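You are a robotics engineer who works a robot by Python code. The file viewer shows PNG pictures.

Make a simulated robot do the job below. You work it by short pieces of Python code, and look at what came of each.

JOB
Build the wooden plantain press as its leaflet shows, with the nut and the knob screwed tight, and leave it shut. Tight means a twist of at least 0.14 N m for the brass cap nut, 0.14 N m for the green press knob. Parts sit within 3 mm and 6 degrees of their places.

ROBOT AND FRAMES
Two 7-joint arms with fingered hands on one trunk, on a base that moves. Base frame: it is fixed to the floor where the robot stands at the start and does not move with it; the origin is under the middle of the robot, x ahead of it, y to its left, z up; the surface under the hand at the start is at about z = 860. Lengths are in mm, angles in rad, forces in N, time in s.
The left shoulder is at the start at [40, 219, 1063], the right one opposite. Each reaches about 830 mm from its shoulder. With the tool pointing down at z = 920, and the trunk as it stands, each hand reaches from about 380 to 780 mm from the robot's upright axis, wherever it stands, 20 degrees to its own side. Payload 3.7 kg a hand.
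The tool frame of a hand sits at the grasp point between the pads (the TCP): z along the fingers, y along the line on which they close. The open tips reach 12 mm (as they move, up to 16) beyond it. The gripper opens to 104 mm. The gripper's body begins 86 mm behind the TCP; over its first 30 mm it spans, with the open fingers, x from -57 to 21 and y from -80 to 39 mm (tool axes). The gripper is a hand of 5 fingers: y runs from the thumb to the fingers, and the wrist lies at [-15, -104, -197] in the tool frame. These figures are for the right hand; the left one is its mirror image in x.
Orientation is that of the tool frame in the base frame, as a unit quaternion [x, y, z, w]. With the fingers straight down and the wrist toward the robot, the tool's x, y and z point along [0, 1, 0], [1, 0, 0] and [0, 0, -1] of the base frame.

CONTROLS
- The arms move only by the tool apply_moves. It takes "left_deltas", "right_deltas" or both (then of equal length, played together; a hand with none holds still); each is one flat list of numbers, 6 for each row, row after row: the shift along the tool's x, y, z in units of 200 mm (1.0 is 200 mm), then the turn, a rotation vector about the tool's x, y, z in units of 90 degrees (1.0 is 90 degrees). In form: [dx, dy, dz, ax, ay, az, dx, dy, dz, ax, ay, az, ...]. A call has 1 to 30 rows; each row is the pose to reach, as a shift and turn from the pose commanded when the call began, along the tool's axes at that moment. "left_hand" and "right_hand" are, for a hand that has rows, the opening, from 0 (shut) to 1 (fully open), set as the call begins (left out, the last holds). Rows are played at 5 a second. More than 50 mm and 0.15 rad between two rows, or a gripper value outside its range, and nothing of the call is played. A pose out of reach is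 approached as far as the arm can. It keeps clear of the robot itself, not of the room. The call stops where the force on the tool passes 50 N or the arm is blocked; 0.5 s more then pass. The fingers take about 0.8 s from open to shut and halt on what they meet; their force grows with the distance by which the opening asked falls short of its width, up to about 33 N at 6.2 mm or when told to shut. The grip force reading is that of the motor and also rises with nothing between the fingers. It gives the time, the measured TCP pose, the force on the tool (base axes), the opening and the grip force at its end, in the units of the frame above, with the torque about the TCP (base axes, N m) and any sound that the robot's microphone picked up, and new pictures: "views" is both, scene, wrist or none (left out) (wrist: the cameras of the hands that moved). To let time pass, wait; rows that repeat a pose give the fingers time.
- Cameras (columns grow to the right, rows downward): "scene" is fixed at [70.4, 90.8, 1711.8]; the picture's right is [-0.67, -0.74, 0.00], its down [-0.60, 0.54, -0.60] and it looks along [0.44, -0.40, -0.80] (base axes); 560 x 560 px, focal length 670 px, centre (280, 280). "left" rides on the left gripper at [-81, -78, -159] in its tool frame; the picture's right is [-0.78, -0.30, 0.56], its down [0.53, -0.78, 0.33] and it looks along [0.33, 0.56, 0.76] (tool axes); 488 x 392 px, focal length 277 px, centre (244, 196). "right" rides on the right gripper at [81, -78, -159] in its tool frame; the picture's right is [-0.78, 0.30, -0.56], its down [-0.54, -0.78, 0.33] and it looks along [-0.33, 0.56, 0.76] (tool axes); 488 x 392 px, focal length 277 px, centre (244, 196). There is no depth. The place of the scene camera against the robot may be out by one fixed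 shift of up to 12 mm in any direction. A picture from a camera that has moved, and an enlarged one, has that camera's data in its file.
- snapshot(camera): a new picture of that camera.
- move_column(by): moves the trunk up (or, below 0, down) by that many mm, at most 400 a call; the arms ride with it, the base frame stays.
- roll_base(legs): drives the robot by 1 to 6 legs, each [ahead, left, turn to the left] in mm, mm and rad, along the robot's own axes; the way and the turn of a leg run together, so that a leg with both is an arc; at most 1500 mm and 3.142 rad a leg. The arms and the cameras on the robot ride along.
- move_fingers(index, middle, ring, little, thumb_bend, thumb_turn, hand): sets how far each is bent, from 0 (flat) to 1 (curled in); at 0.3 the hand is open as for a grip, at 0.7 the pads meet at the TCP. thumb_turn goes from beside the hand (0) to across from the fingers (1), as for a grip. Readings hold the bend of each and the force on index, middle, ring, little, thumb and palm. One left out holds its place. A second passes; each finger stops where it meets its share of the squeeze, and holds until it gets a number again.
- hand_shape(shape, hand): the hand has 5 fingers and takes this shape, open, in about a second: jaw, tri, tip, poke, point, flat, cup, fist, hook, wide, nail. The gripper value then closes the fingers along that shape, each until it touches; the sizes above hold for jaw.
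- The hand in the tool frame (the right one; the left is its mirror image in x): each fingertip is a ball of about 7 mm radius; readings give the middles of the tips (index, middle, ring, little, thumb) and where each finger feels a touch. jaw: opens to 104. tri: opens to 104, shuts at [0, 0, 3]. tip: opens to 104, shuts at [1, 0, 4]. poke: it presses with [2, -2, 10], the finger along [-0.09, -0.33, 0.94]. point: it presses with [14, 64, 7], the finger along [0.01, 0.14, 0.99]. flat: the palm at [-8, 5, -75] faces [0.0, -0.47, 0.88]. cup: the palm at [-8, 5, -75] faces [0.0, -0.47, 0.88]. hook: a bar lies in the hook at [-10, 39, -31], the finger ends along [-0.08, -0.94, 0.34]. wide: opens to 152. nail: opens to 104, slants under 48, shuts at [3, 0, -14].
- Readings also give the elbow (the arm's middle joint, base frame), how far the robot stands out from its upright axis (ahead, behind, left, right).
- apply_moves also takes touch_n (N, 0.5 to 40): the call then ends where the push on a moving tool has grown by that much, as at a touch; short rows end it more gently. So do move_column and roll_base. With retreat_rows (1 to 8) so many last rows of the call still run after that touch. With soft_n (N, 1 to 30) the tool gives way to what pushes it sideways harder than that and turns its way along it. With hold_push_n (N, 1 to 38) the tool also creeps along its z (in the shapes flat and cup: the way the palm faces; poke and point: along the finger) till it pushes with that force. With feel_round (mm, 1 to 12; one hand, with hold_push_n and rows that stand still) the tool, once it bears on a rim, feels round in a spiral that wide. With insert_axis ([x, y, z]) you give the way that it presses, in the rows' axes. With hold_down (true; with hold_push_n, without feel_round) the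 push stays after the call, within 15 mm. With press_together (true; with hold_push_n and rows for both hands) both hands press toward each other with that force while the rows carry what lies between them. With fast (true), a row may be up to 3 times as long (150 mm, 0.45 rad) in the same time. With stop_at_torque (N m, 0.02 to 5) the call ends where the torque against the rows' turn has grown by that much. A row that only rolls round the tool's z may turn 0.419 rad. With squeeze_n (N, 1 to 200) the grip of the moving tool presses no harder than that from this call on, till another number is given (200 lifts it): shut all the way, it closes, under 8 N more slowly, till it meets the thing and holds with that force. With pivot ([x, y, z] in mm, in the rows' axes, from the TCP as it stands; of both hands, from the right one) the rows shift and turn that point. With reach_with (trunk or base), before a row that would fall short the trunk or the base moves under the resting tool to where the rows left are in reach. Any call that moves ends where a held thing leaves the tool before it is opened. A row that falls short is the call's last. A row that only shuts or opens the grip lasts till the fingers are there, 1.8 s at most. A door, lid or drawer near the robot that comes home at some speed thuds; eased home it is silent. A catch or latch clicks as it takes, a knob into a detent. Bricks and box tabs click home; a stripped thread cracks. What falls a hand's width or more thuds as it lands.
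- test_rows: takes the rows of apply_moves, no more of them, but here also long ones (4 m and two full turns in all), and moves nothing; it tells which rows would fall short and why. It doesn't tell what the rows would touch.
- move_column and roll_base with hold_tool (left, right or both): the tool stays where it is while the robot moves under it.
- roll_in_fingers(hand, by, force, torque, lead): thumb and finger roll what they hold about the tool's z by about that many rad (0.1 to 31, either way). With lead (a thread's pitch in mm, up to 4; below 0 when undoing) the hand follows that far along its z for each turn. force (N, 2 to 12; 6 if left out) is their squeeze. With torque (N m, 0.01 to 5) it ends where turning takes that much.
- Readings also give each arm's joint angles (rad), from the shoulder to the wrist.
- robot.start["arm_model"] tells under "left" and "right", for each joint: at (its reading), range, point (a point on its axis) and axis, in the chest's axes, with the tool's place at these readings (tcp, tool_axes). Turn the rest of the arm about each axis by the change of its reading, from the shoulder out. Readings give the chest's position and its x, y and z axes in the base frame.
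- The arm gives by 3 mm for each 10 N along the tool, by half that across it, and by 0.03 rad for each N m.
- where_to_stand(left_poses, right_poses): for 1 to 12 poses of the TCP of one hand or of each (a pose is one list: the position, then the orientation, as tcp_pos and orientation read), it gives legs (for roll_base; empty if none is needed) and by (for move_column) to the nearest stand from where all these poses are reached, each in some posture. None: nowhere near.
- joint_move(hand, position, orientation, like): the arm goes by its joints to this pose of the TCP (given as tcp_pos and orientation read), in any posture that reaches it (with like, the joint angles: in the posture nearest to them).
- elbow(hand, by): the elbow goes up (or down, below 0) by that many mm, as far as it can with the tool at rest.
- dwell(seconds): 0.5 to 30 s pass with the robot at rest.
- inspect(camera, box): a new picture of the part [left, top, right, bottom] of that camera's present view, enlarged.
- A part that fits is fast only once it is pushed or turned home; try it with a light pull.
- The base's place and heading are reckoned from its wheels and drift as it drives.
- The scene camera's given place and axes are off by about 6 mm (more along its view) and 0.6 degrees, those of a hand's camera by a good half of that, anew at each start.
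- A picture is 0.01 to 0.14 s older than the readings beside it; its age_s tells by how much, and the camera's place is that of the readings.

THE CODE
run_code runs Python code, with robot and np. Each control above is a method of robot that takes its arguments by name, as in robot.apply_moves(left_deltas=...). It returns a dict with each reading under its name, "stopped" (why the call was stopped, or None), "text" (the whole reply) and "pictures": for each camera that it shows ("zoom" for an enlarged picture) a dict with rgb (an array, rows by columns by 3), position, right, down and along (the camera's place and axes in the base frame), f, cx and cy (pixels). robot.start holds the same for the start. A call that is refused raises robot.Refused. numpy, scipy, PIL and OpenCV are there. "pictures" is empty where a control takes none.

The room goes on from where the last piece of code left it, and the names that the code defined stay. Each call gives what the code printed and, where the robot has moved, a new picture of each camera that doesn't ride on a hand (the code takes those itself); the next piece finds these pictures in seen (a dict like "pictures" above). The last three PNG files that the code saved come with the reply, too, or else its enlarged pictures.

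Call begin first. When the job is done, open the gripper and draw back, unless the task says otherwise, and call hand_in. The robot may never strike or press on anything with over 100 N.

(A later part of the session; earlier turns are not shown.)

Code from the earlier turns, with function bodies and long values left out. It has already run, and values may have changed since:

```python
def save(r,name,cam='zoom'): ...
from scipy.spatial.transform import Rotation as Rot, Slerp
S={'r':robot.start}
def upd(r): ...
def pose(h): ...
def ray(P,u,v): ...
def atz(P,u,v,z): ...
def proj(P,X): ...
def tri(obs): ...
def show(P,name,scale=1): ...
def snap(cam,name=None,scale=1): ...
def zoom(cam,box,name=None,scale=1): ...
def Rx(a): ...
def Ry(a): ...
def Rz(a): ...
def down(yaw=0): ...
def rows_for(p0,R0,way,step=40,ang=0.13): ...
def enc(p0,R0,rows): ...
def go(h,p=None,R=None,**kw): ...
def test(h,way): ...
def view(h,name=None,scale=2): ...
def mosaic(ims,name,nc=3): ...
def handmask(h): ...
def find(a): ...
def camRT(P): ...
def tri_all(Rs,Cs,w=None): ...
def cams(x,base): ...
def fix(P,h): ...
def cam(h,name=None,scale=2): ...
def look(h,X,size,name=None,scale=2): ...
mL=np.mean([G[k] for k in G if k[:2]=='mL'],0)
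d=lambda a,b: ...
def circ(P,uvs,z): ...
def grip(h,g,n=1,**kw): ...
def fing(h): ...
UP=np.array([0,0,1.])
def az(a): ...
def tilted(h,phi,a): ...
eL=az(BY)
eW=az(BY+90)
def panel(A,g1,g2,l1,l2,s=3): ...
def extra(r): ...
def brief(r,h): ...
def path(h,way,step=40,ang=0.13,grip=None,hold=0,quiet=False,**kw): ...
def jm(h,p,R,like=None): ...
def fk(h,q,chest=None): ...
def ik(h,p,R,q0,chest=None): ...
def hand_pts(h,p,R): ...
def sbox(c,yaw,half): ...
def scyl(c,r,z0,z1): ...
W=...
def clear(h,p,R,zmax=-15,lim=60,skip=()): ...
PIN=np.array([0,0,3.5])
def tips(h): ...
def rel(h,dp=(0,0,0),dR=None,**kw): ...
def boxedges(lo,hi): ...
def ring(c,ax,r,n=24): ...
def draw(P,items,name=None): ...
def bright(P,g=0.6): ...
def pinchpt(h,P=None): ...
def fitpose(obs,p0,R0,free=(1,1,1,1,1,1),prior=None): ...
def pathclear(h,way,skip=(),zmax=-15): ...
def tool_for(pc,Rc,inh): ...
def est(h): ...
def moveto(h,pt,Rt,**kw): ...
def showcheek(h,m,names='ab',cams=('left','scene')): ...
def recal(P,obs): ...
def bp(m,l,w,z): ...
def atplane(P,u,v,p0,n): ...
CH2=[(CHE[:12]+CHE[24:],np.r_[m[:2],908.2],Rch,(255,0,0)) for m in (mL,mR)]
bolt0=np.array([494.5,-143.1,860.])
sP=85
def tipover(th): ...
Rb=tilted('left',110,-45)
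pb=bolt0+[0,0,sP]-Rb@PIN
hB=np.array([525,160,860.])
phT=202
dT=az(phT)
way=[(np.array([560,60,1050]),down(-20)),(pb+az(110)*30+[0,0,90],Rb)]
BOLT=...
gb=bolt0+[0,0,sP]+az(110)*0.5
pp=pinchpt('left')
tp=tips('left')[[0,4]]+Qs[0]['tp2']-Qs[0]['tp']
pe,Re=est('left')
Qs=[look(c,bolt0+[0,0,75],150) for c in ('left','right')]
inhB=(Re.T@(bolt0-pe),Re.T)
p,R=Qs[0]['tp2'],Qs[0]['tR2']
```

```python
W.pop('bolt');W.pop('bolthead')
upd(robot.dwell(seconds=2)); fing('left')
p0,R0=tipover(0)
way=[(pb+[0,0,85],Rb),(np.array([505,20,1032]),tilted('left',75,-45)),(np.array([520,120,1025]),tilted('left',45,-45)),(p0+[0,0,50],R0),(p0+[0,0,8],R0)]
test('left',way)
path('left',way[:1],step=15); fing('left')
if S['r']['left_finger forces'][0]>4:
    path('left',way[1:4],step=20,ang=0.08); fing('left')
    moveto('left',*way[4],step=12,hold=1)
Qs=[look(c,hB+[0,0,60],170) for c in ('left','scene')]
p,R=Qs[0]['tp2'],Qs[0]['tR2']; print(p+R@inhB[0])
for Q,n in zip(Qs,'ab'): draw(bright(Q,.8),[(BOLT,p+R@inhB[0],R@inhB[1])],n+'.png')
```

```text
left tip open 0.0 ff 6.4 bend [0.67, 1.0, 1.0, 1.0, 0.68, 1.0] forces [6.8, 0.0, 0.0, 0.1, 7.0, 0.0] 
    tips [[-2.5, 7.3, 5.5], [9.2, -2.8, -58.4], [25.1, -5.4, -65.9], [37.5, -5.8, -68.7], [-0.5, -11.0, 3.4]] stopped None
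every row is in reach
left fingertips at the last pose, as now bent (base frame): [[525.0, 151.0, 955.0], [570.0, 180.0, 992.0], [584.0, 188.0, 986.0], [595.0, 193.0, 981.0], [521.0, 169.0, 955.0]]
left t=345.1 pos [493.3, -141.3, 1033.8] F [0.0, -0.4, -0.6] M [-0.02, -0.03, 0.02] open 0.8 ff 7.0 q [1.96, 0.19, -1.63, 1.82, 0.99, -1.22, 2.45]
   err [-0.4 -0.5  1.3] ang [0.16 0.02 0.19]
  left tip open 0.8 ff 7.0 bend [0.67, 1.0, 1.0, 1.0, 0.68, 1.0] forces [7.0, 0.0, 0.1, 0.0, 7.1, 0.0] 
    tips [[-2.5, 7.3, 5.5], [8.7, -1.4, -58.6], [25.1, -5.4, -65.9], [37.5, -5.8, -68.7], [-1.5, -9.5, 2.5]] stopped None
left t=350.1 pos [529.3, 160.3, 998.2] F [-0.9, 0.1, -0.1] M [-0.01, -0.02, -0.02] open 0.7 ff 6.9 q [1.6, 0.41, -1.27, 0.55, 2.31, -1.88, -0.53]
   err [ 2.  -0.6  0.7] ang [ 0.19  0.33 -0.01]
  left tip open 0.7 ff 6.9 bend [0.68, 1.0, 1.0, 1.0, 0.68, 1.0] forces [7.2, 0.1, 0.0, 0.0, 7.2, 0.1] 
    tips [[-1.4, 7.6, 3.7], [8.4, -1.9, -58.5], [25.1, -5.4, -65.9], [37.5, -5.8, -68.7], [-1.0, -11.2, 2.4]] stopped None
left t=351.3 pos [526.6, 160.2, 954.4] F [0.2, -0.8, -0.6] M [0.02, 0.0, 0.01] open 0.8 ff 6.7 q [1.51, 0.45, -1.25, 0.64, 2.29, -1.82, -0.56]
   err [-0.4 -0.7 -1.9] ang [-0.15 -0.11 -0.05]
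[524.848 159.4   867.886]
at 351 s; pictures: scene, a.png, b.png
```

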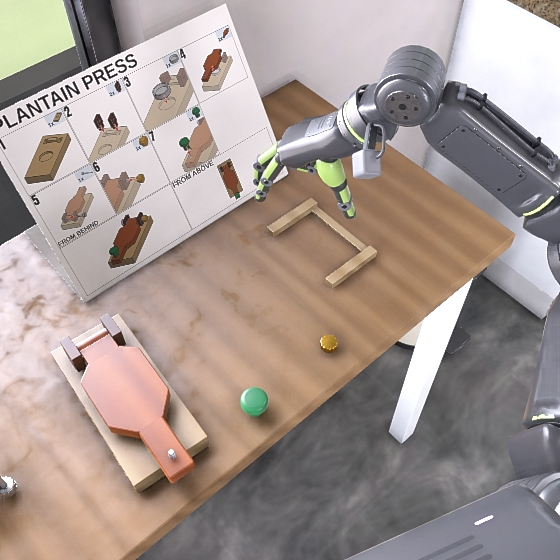

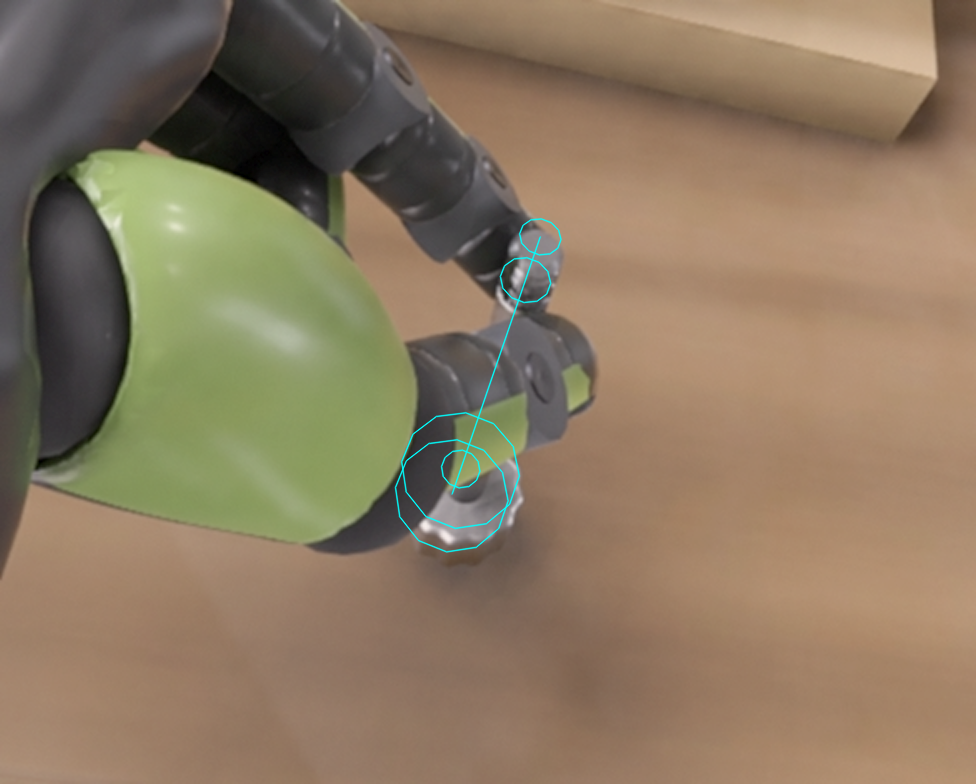

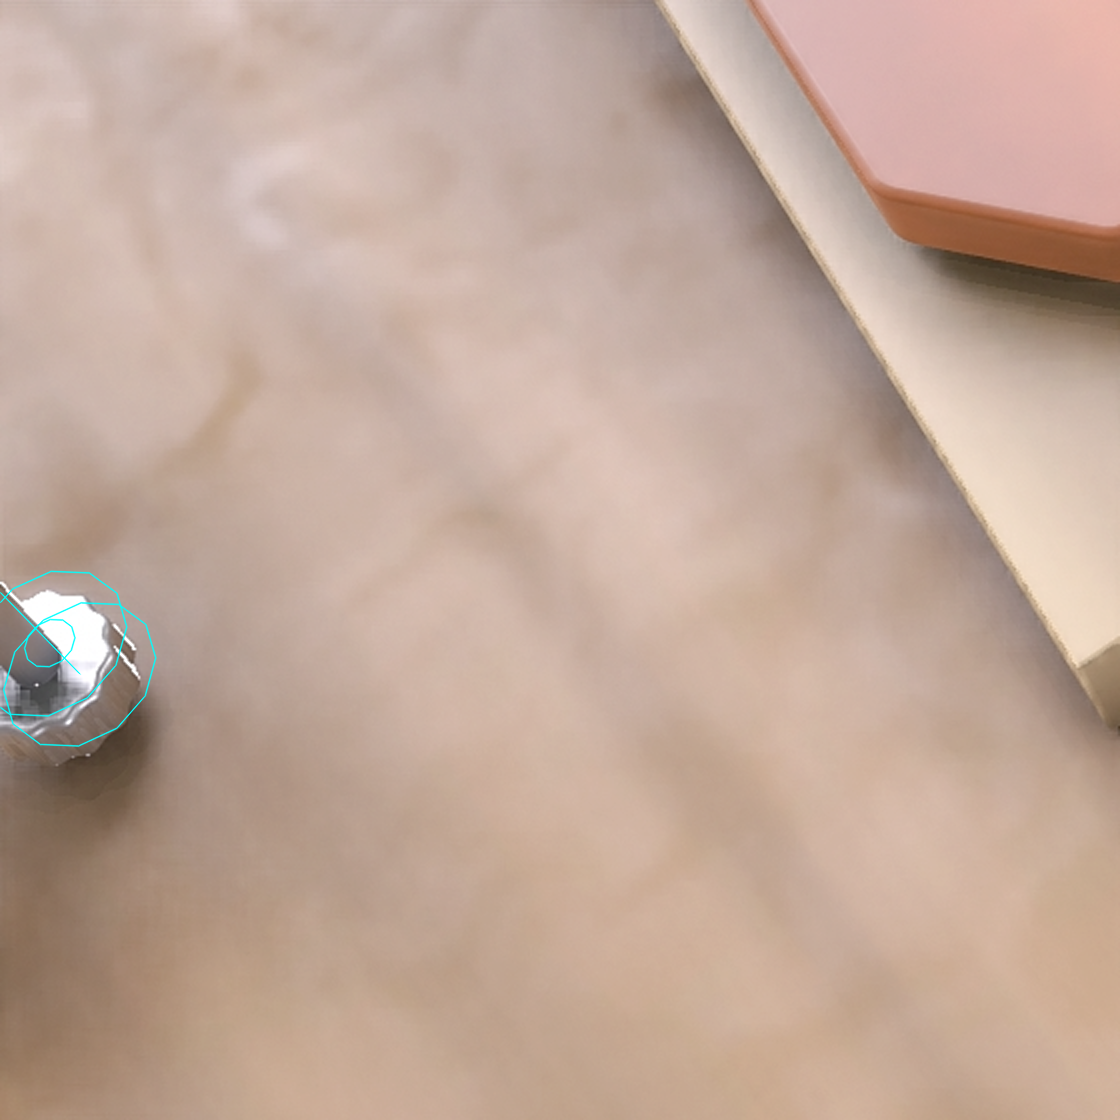

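```python
p0,R0=tipover(0)
moveto('left',p0+[0,0,1.0],R0,step=2,touch_n=2.5)
dlt=pose('left')[0]-est('left')[0]
way=[(tipover(th)[0]+dlt+[0,0,1.0],tipover(th)[1]) for th in np.arange(4,49,4)]
path('left',way); fing('left')
Q=look('left',hB+40*dT+[0,0,40],170,'a.png')
if S['r']['left_finger forces'][0]>3:
    way=[(tipover(th)[0]+dlt+[0,0,1.0*(90-th)/42],tipover(th)[1]) for th in np.arange(52,90.1,3.8)]
    path('left',way); fing('left')
Q=look('left',hB+60*dT+[0,0,10],170,'b.png'); S_=look('scene',hB+60*dT,220,'c.png'); print(pinchpt('left',Q),S['r']['left_elbow'])
```

```text
left t=352.6 pos [527.2, 161.3, 949.0] F [0.0, -1.0, -0.5] M [-0.01, -0.03, -0.02] open 0.8 ff 6.8 q [1.5, 0.45, -1.25, 0.63, 2.28, -1.82, -0.57]
   err [0.3 0.7 0.6] ang [-0.12 -0.03 -0.04]
left t=355.4 pos [461.8, 136.1, 931.3] F [-0.5, -1.0, 1.1] M [0.02, -0.02, -0.02] open 1.6 ff 7.5 q [1.58, 0.92, -1.34, 1.88, 1.74, -1.15, -0.24]
   err [-0.7  1.2  0.8] ang [ 0.3  -0.33 -0.07]
  left tip open 1.6 ff 7.5 bend [0.68, 1.0, 1.0, 1.0, 0.68, 1.0] forces [6.7, 0.0, 0.0, 0.0, 6.7, 0.0] 
    tips [[-1.4, 7.6, 3.7], [8.4, -1.9, -58.5], [25.1, -5.4, -65.9], [37.5, -5.8, -68.7], [0.6, -10.5, 3.3]] stopped None
left t=357.9 pos [432.7, 120.1, 875.7] F [-0.2, 0.9, -0.9] M [0.01, 0.0, 0.02] open 1.6 ff 7.1 q [1.39, 0.93, -1.54, 2.47, 0.51, -1.19, 0.25]
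   err [ 0.  -2.8  1. ] ang [-0.14  0.2  -0.08]
  left tip open 1.6 ff 7.1 bend [0.68, 1.0, 1.0, 1.0, 0.68, 1.0] forces [6.8, 0.1, 0.0, 0.0, 6.8, 0.0] 
    tips [[-1.4, 7.6, 3.7], [8.4, -1.9, -58.5], [25.1, -5.4, -65.9], [37.5, -5.8, -68.7], [0.6, -10.5, 3.3]] stopped None
[433.585 122.269 872.41 ] [241.3, 461.8, 1025.1]
at 358 s; pictures: scene, a.png, b.png, c.png
```

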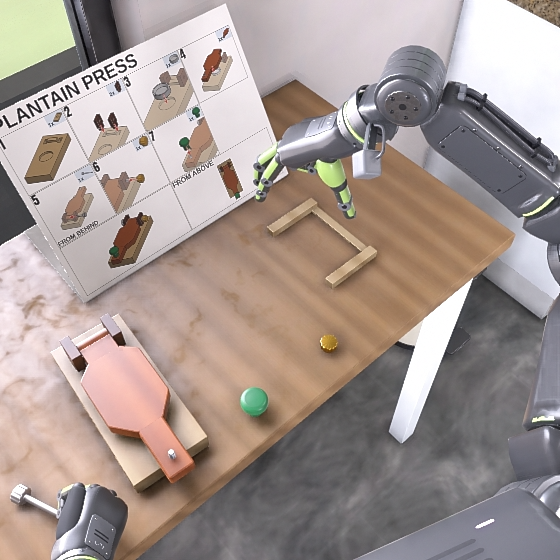

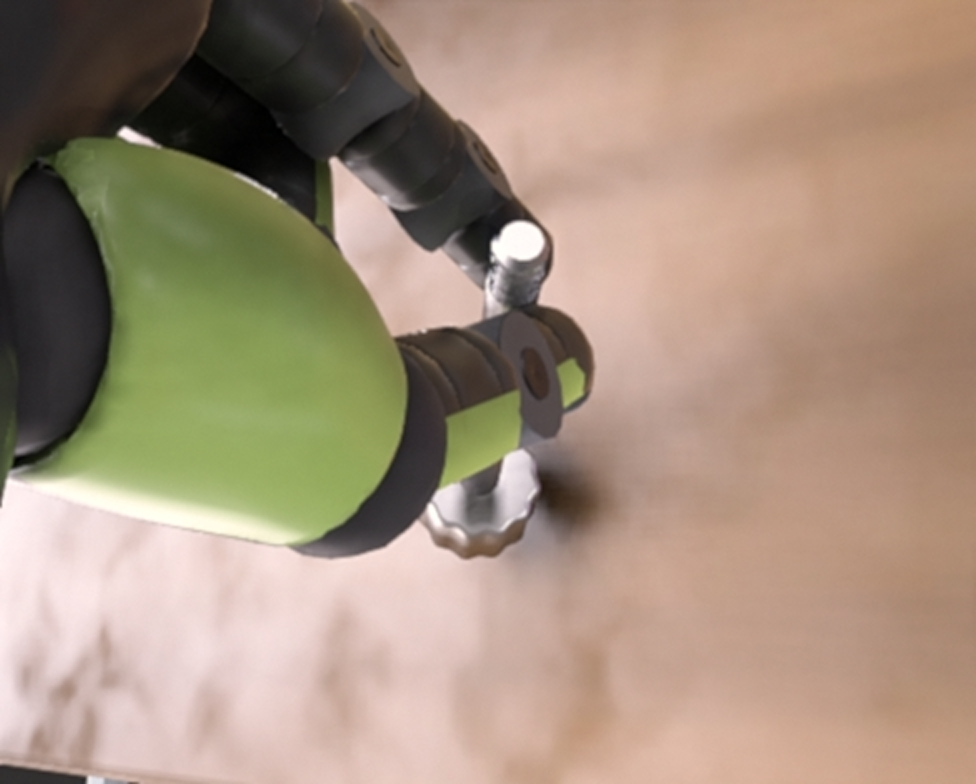

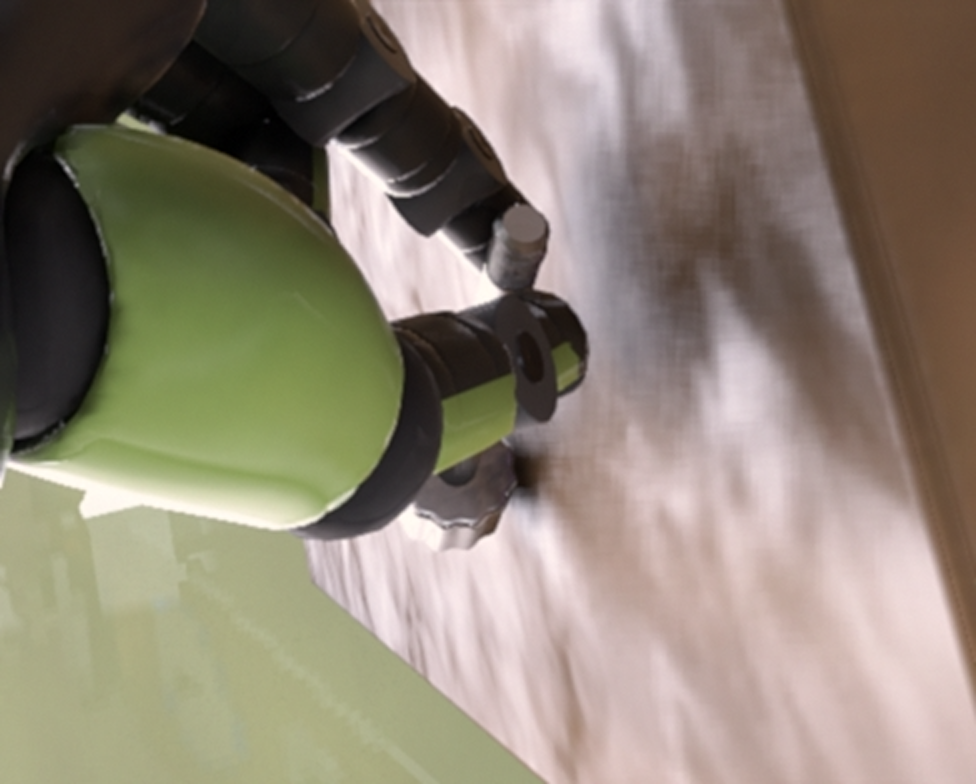

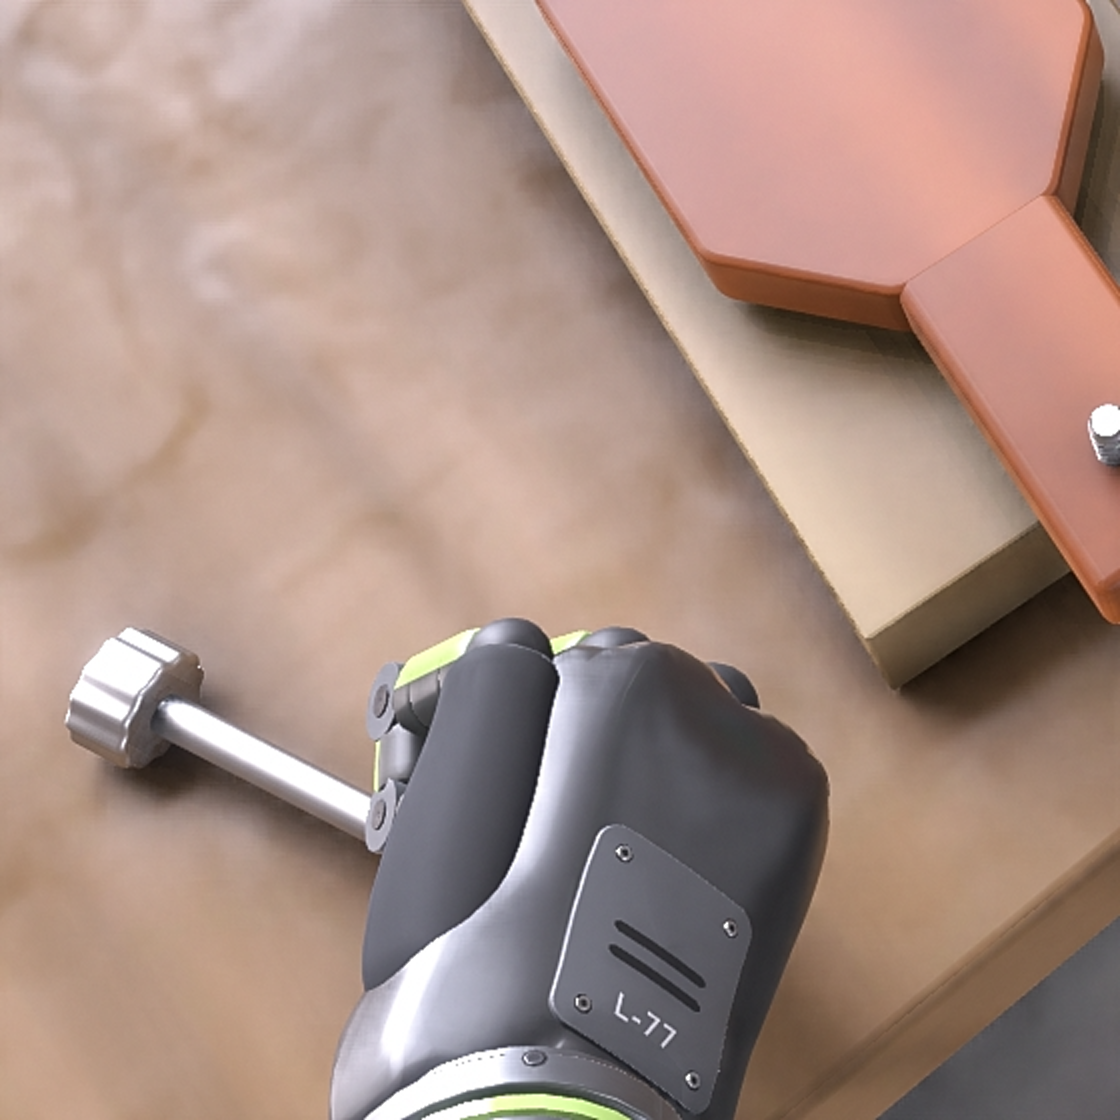

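```python
rel('left',[0,0,-3.8],step=1.3,touch_n=2.5)
r=grip('left',0.2,5); extra(r)
upd(robot.dwell(seconds=1.0))
rel('left',[10,4,50],step=10)
Rv=down(-68)
go('left',[500,145,950],Rv)
L_=look('left',hB+55*dT+[0,0,10],170,'a.png'); S_=look('scene',hB+60*dT,160,'b.png')
```

```text
left t=358.7 pos [432.2, 120.8, 872.0] F [-0.3, -0.2, 1.9] M [-0.01, -0.02, 0.01] open 1.6 ff 6.7 q [1.38, 0.93, -1.54, 2.46, 0.49, -1.18, 0.25]
   err [-0.5  0.7  0.1] ang [0.04 0.12 0.16]
  left tip open 18.4 ff 0.1 bend [0.65, 0.97, 0.99, 1.0, 0.64, 1.0] forces [1.5, 0.0, 0.1, 0.0, 0.0, 0.0] 
    tips [[-0.9, 13.7, 2.7], [8.4, -4.0, -54.3], [25.2, -7.2, -61.1], [36.1, -7.6, -66.9], [-0.3, -14.3, 2.2]] stopped None
left t=363.6 pos [442.8, 123.3, 920.3] F [0.0, 0.3, -0.9] M [0.04, 0.0, -0.03] open 21.7 ff 0.1 q [1.51, 0.94, -1.46, 2.44, 0.72, -1.2, 0.18]
   err [ 0.3 -1.3 -0.2] ang [0. 0. 0.]
left t=365.2 pos [499.0, 147.1, 949.8] F [-0.8, 0.5, 0.0] M [0.02, 0.0, 0.03] open 21.7 ff 0.1 q [1.61, 0.85, -1.34, 1.66, 1.86, -1.22, -0.38]
   err [-1.   2.1 -0.2] ang [-0.36  0.05 -0.1 ]
at 365 s; pictures: scene, a.png, b.png
```

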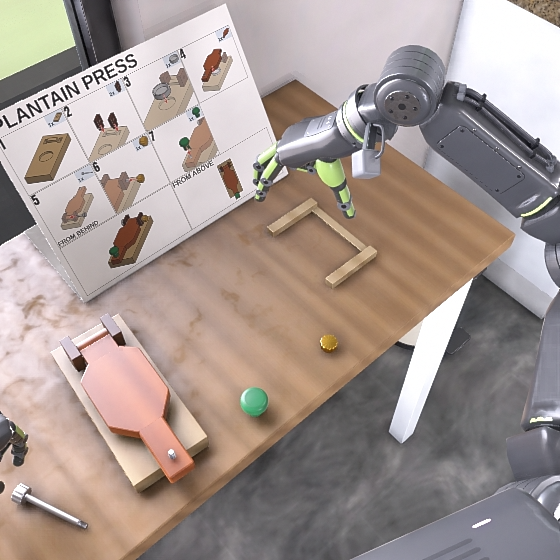

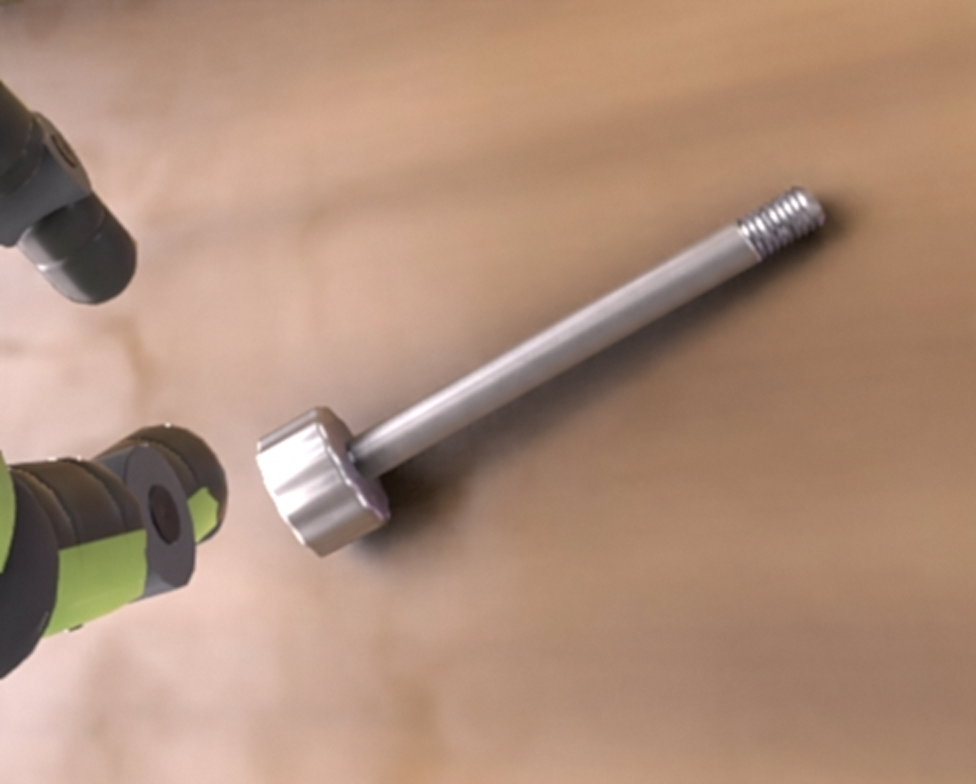

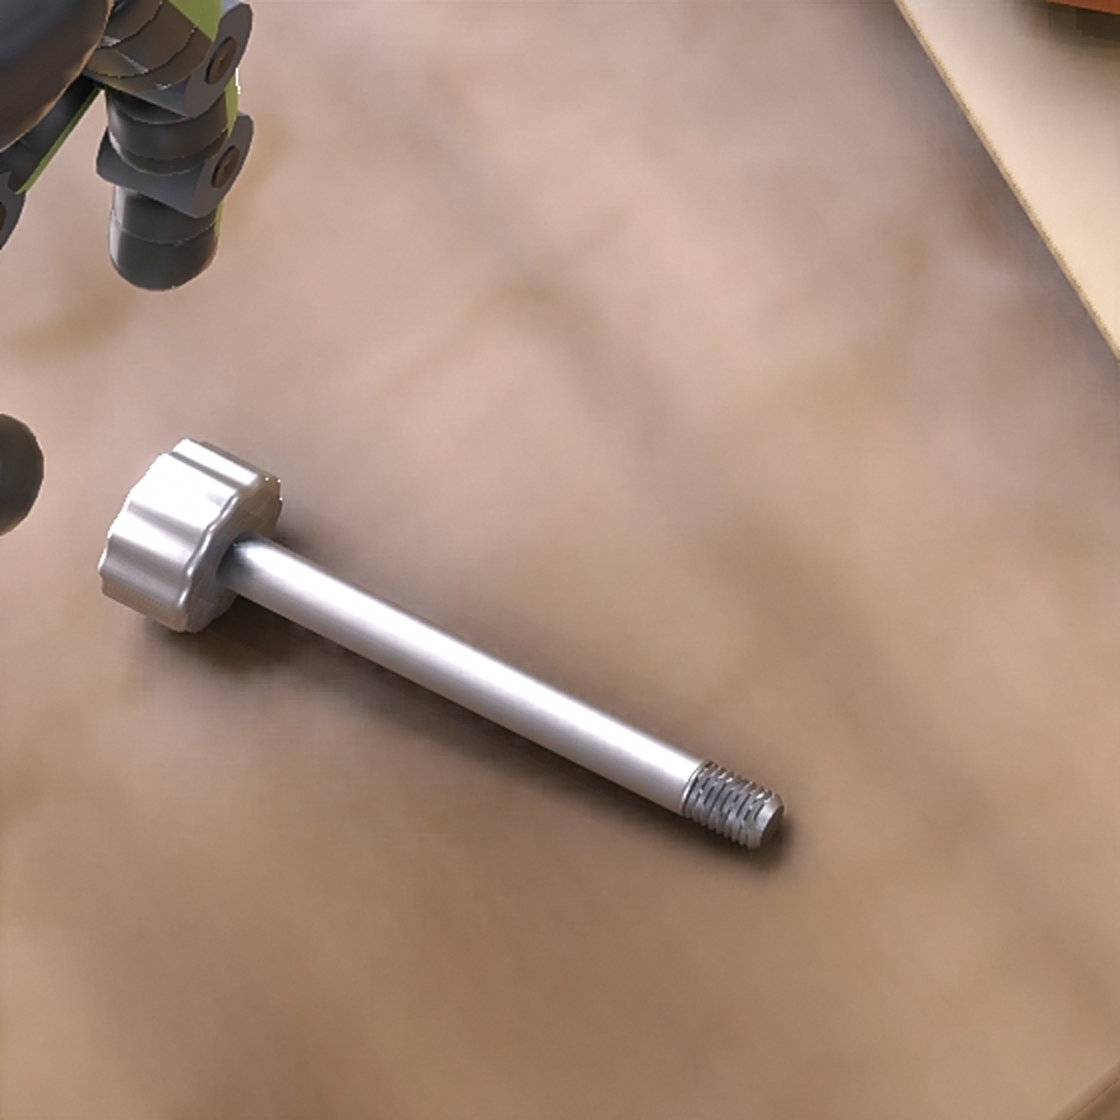

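```python
tipB,res=tri([(L_,812,205),(S_,772,826)]); print(tipB,res)
hdB,res=tri([(L_,358,459),(S_,232,563)]); print(hdB,res)
tipB=(atz(L_,812,205,863.8)+atz(S_,772,826,863.8))/2; hdB=(atz(L_,358,459,871.8)+atz(S_,232,563,871.8))/2; print(tipB,hdB,np.linalg.norm(tipB-hdB))
bdir=(tipB-hdB)/np.linalg.norm(tipB-hdB); phH=np.degrees(np.arctan2(-bdir[1],-bdir[0])); print(phH)
def frameZ(z,ref=UP):
    x=np.cross(ref,z); x/=np.linalg.norm(x); return np.array([x,np.cross(z,x),z]).T
pBo,RBo=hdB-14.2*bdir,frameZ(bdir)
Rg=tilted('left',phH,-10); gb=pBo+7.6*bdir+[0,0,-0.5]
go('left',gb-Rg@PIN+[0,0,30],Rg,grip=0.42,step=15,hold=2); fing('left')
Q=look('left',gb+20*bdir,130); draw(Q,[(BOLT,pBo,RBo)],'a.png')
rel('left',gb-pinchpt('left',Q),step=6,touch_n=2.5)
pp=pinchpt('left'); print(pp,gb)
if np.linalg.norm(pp-gb)>1.2: rel('left',gb-pp,step=3); print(pinchpt('left'))
Q=look('left',gb,90); tp=tips('left')[[0,4]]+Q['tp2']-Q['tp']
draw(Q,[(BOLT,pBo,RBo)]+[(ring([0,0,0],t-Q['position'],7),t,np.eye(3),(255,0,0)) for t in tp],'b.png')
Q=look('scene',gb,110); draw(Q,[(BOLT,pBo,RBo)]+[(ring([0,0,0],t-Q['position'],7),t,np.eye(3),(255,0,0)) for t in tp],'c.png')
```

```text
[418.797 112.509 861.074] [[2.5, 1.5], [0.3, -3.4]]
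[496.184 150.081 874.433] [[4.2, 0.9], [-2.0, -4.9]]
[418.088 112.9   863.8  ] [497.42 149.89 871.8 ] 87.89651445221163
24.998092914741715
left t=366.4 pos [502.7, 154.3, 906.4] F [0.5, -0.5, -0.1] M [-0.02, -0.04, -0.01] open 42.5 ff 0.1 q [1.5, 0.83, -1.34, 1.54, 1.93, -1.23, -0.41]
   err [-1.2  1.4  1.1] ang [0.21 0.04 0.04]
  left tip open 42.5 ff 0.1 bend [0.53, 0.93, 0.95, 0.96, 0.54, 1.0] forces [0.0, 0.1, 0.0, 0.0, 0.1, 0.0] 
    tips [[-0.2, 29.1, 3.9], [8.3, -4.4, -47.5], [25.1, -8.4, -54.5], [36.3, -8.0, -62.1], [-0.3, -30.6, 3.3]] stopped None
left t=368.0 pos [505.4, 152.4, 874.9] F [0.6, 1.6, 0.3] M [0.01, 0.02, 0.02] open 42.5 ff 0.0 q [1.46, 0.83, -1.37, 1.54, 1.91, -1.17, -0.44]
   err [ 1.5 -0.5 -0.7] ang [0. 0. 0.]
[505.183 152.941 871.963] [503.377 152.668 871.901]
left t=368.6 pos [503.3, 152.4, 875.1] F [0.7, -0.1, 0.7] M [0.0, 0.0, -0.01] open 42.5 ff 0.1 q [1.46, 0.83, -1.37, 1.55, 1.91, -1.16, -0.44]
   err [-0.3  0.3  0.3] ang [0. 0. 0.]
[502.587 152.746 872.254]
at 369 s; pictures: scene, a.png, b.png, c.png
```

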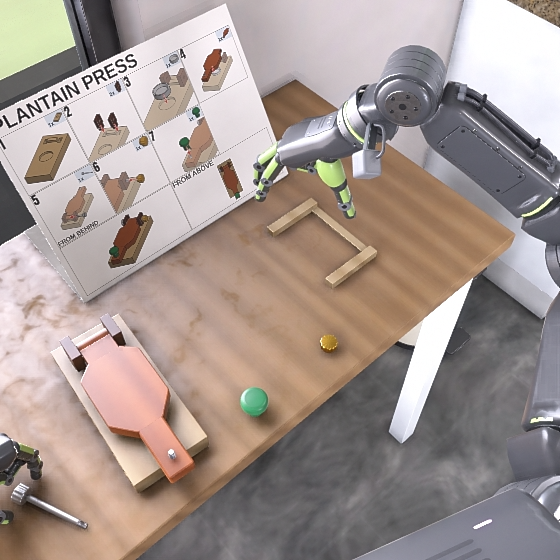

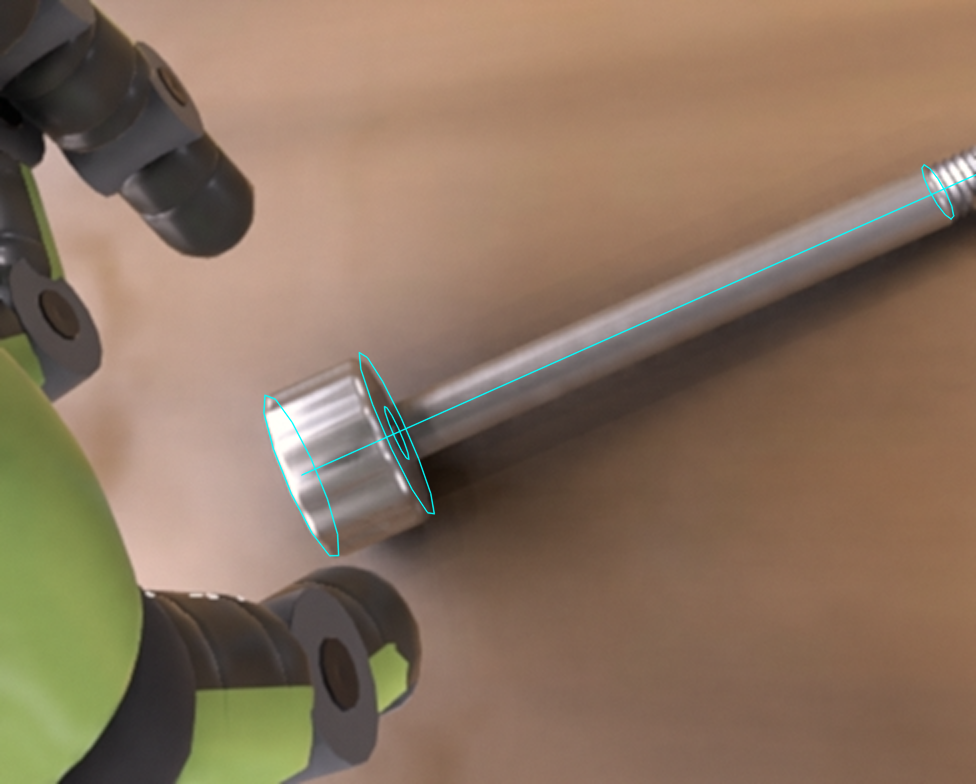

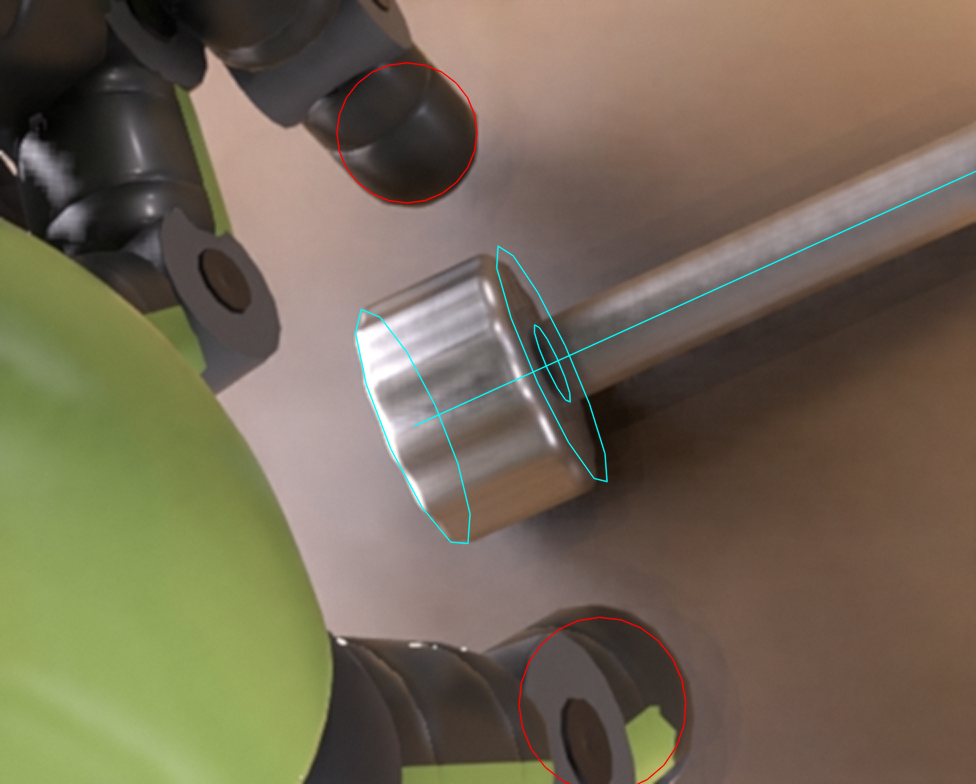

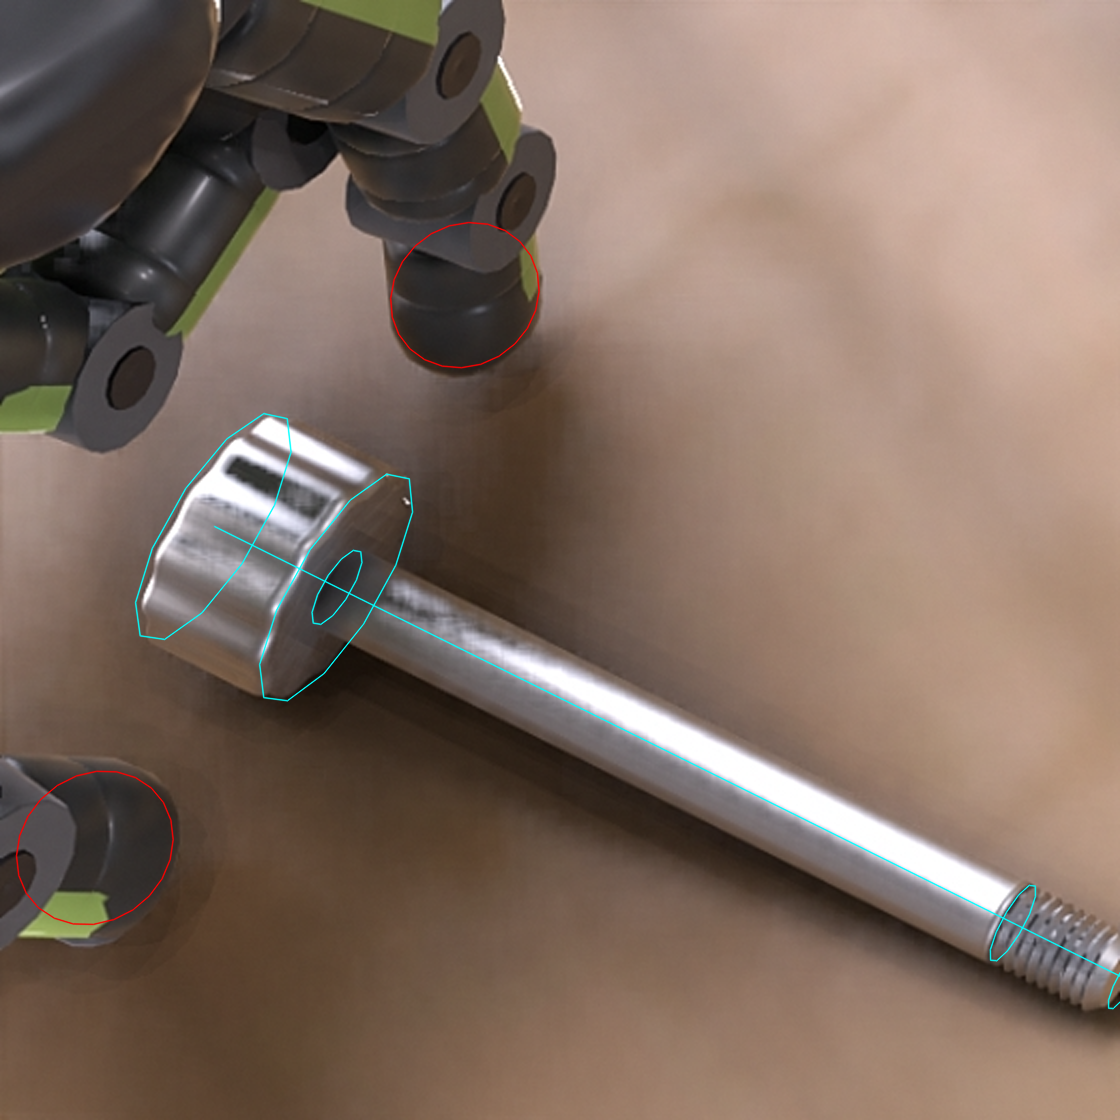

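```python
grip('left',0.0,5,squeeze_n=7)
grip('left',0.0,4,squeeze_n=24)
pe,Re=est('left'); inhB=(Re.T@(pBo-pe),Re.T@RBo)
Q0=look('left',gb+45*bdir,150); draw(Q0,[(BOLT,pBo,RBo)],'a.png')
rel('left',[0,0,12],step=3); fing('left')
Q=look('left',gb+45*bdir+[0,0,12],150); p,R=Q['tp2'],Q['tR2']; draw(Q,[(BOLT,p+R@inhB[0],R@inhB[1])],'b.png')
upd(robot.dwell(seconds=4))
Q=look('left',gb+45*bdir+[0,0,12],150); p,R=Q['tp2'],Q['tR2']; draw(Q,[(BOLT,p+R@inhB[0],R@inhB[1])],'c.png')
```

```text
left tip open 15.6 ff 7.9 bend [0.63, 1.0, 1.0, 1.0, 0.63, 1.0] forces [7.2, 0.1, 0.1, 0.1, 7.2, 0.1] 
    tips [[0.2, 15.2, 4.0], [9.0, -3.1, -57.2], [25.2, -6.6, -64.1], [36.7, -5.7, -70.3], [-0.2, -18.9, 2.7]] stopped None
  left tip open 13.0 ff 23.9 bend [0.63, 1.0, 1.0, 1.0, 0.63, 1.0] forces [23.6, 0.1, 0.1, 0.1, 23.7, 0.1] 
    tips [[-1.1, 14.1, 4.6], [9.1, -3.0, -58.5], [25.3, -5.0, -64.4], [37.0, -5.5, -69.5], [-0.3, -16.3, 3.4]] stopped None
left t=373.3 pos [503.8, 152.1, 889.1] F [-0.5, 0.5, -0.3] M [-0.03, 0.0, -0.02] open 13.2 ff 24.5 q [1.48, 0.83, -1.36, 1.55, 1.92, -1.18, -0.42]
   err [ 0.5 -0.2  2.1] ang [0. 0. 0.]
  left tip open 13.2 ff 24.5 bend [0.63, 1.0, 1.0, 1.0, 0.63, 1.0] forces [22.7, 0.1, 0.0, 0.0, 22.8, 0.0] 
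    tips [[-1.1, 14.1, 4.6], [9.1, -3.0, -58.5], [24.5, -4.1, -66.6], [37.2, -6.2, -71.5], [-1.2, -16.8, 3.7]] stopped None
at 377 s; pictures: scene, a.png, b.png, c.png
```

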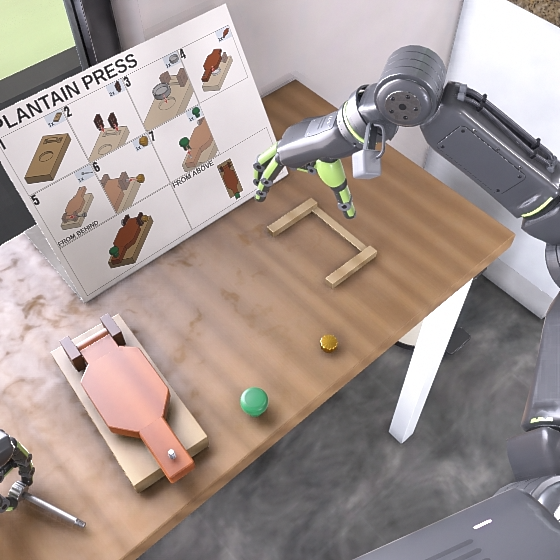

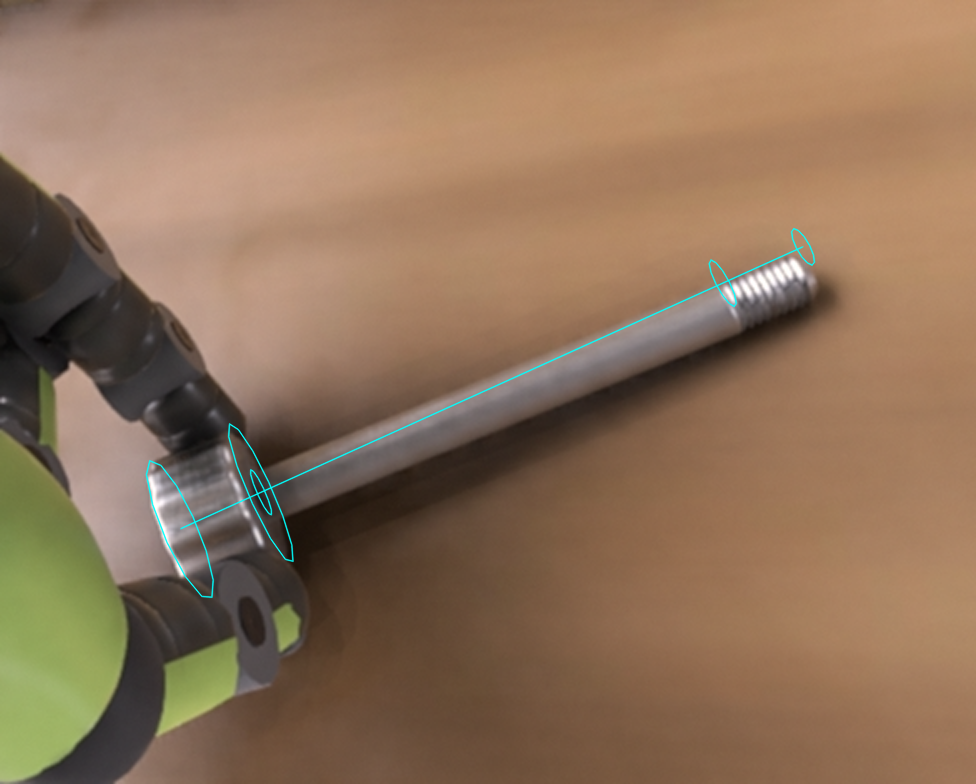

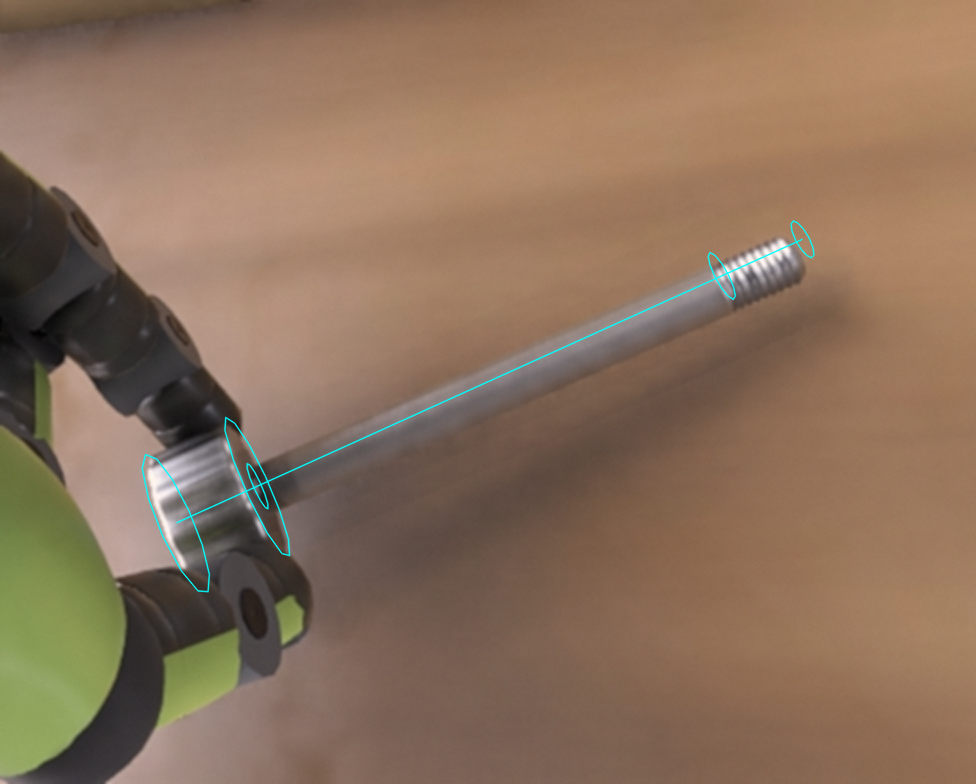

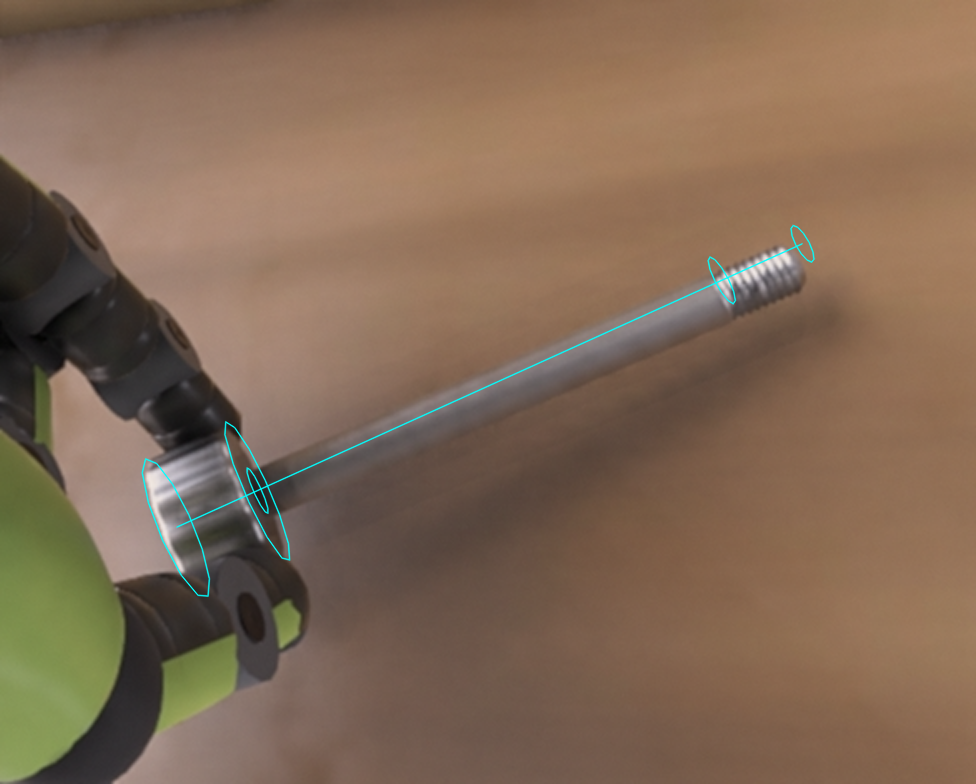

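```python
holeL=bp(mL,0.1,7.3,908.2)
# provisional: tip seen ~5 mm toward thumb
inhB=(inhB[0],Rot.from_rotvec([0,0,np.radians(2.5)]).as_matrix()@inhB[1])
def bolt_tool(tip,b,inhB,ytool=eL):
    bt=inhB[1][:,2]
    Rt=Rot.align_vectors([b,ytool],[bt,[0,1,0]],weights=[1e4,1])[0].as_matrix()
    return tip-Rt@(inhB[0]+103*bt),Rt
pt,Rt=bolt_tool(holeL+28*eW,-eW,inhB); print(pt,Rt)
way=[(pose('left')[0]+[0,0,30],pose('left')[1]),(np.array([560,170,935]),Rz(-30)@Rt),(pt+eW*20+[0,0,15],Rt),(pt,Rt)]
test('left',way+[(pt-eW*115,Rt)]); clear('left',pt-eW*117,Rt)
path('left',way[:3],step=20,ang=0.08); moveto('left',pt,Rt,step=8,hold=1); fing('left')
wayR=[(np.array([580,-140,1000]),tilted('right',0,15))]; test('right',wayR); path('right',wayR)
Qs=[look(c,holeL+eW*55,190) for c in ('left','right','scene')]
p,R=Qs[0]['tp2'],Qs[0]['tR2']
for Q,n in zip(Qs,'abc'): draw(bright(Q,.8),[(BOLT,p+R@inhB[0],R@inhB[1])]+CH2,n+'.png')
```

```text
[624.268 130.715 911.373] [[ 0.039  0.999 -0.01 ]
 [ 0.965 -0.04  -0.26 ]
 [-0.261 -0.    -0.965]]
every row is in reach
left fingertips at the last pose, as now bent (base frame): [[628.0, 12.0, 906.0], [612.0, 39.0, 963.0], [612.0, 56.0, 967.0], [611.0, 69.0, 969.0], [598.0, 15.0, 907.0]]
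  clear {'table': (57, [-54, 6, -20]), 'base': (34, [-14, -36, -16]), 'block': (41, [6, -26, -16]), 'chL': (8, [6, -26, -16]), 'cup': (45, [6, -44, -16]), 'lever': (11, [0, -44, -16]), 'lever2': (19, [10, -40, -16])}
left t=381.1 pos [627.6, 149.0, 925.3] F [-0.4, -0.1, -1.5] M [0.05, -0.02, 0.0] open 13.3 ff 23.4 q [1.67, 0.69, -1.55, 1.44, 1.35, -1.03, 0.87]
   err [ 1.7 -1.6 -1.1] ang [ 0.39 -0.23  0.03]
left t=382.2 pos [623.6, 131.2, 911.5] F [0.0, 0.2, -1.2] M [0.0, -0.01, 0.04] open 13.2 ff 23.8 q [1.64, 0.66, -1.56, 1.46, 1.3, -1.01, 0.94]
   err [-1.8  0.3  0.3] ang [-0.3  -0.14  0.06]
  left tip open 13.2 ff 23.8 bend [0.63, 1.0, 1.0, 1.0, 0.63, 1.0] forces [23.9, 0.0, 0.0, 0.0, 23.8, 0.0] 
    tips [[-0.7, 14.3, 3.6], [9.1, -3.0, -58.5], [24.5, -4.1, -66.6], [37.2, -6.2, -71.5], [-0.5, -16.7, 3.5]] stopped None
every row is in reach
right fingertips at the last pose, as now bent (base frame): [[571.0, -85.0, 992.0], [589.0, -84.0, 996.0], [589.0, -149.0, 1057.0], [598.0, -150.0, 1067.0], [579.0, -203.0, 996.0]]
right t=384.6 pos [578.3, -140.1, 996.9] F [-0.1, 0.5, -0.7] M [0.01, 0.0, -0.01] open 101.4 ff 0.1 q [1.65, 0.62, -1.24, 1.25, 1.89, -1.37, -0.99]
   err [-1.7 -0.1 -3.1] ang [-0.08  0.18 -0.24]
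at 385 s; pictures: scene, a.png, b.png, c.png
```

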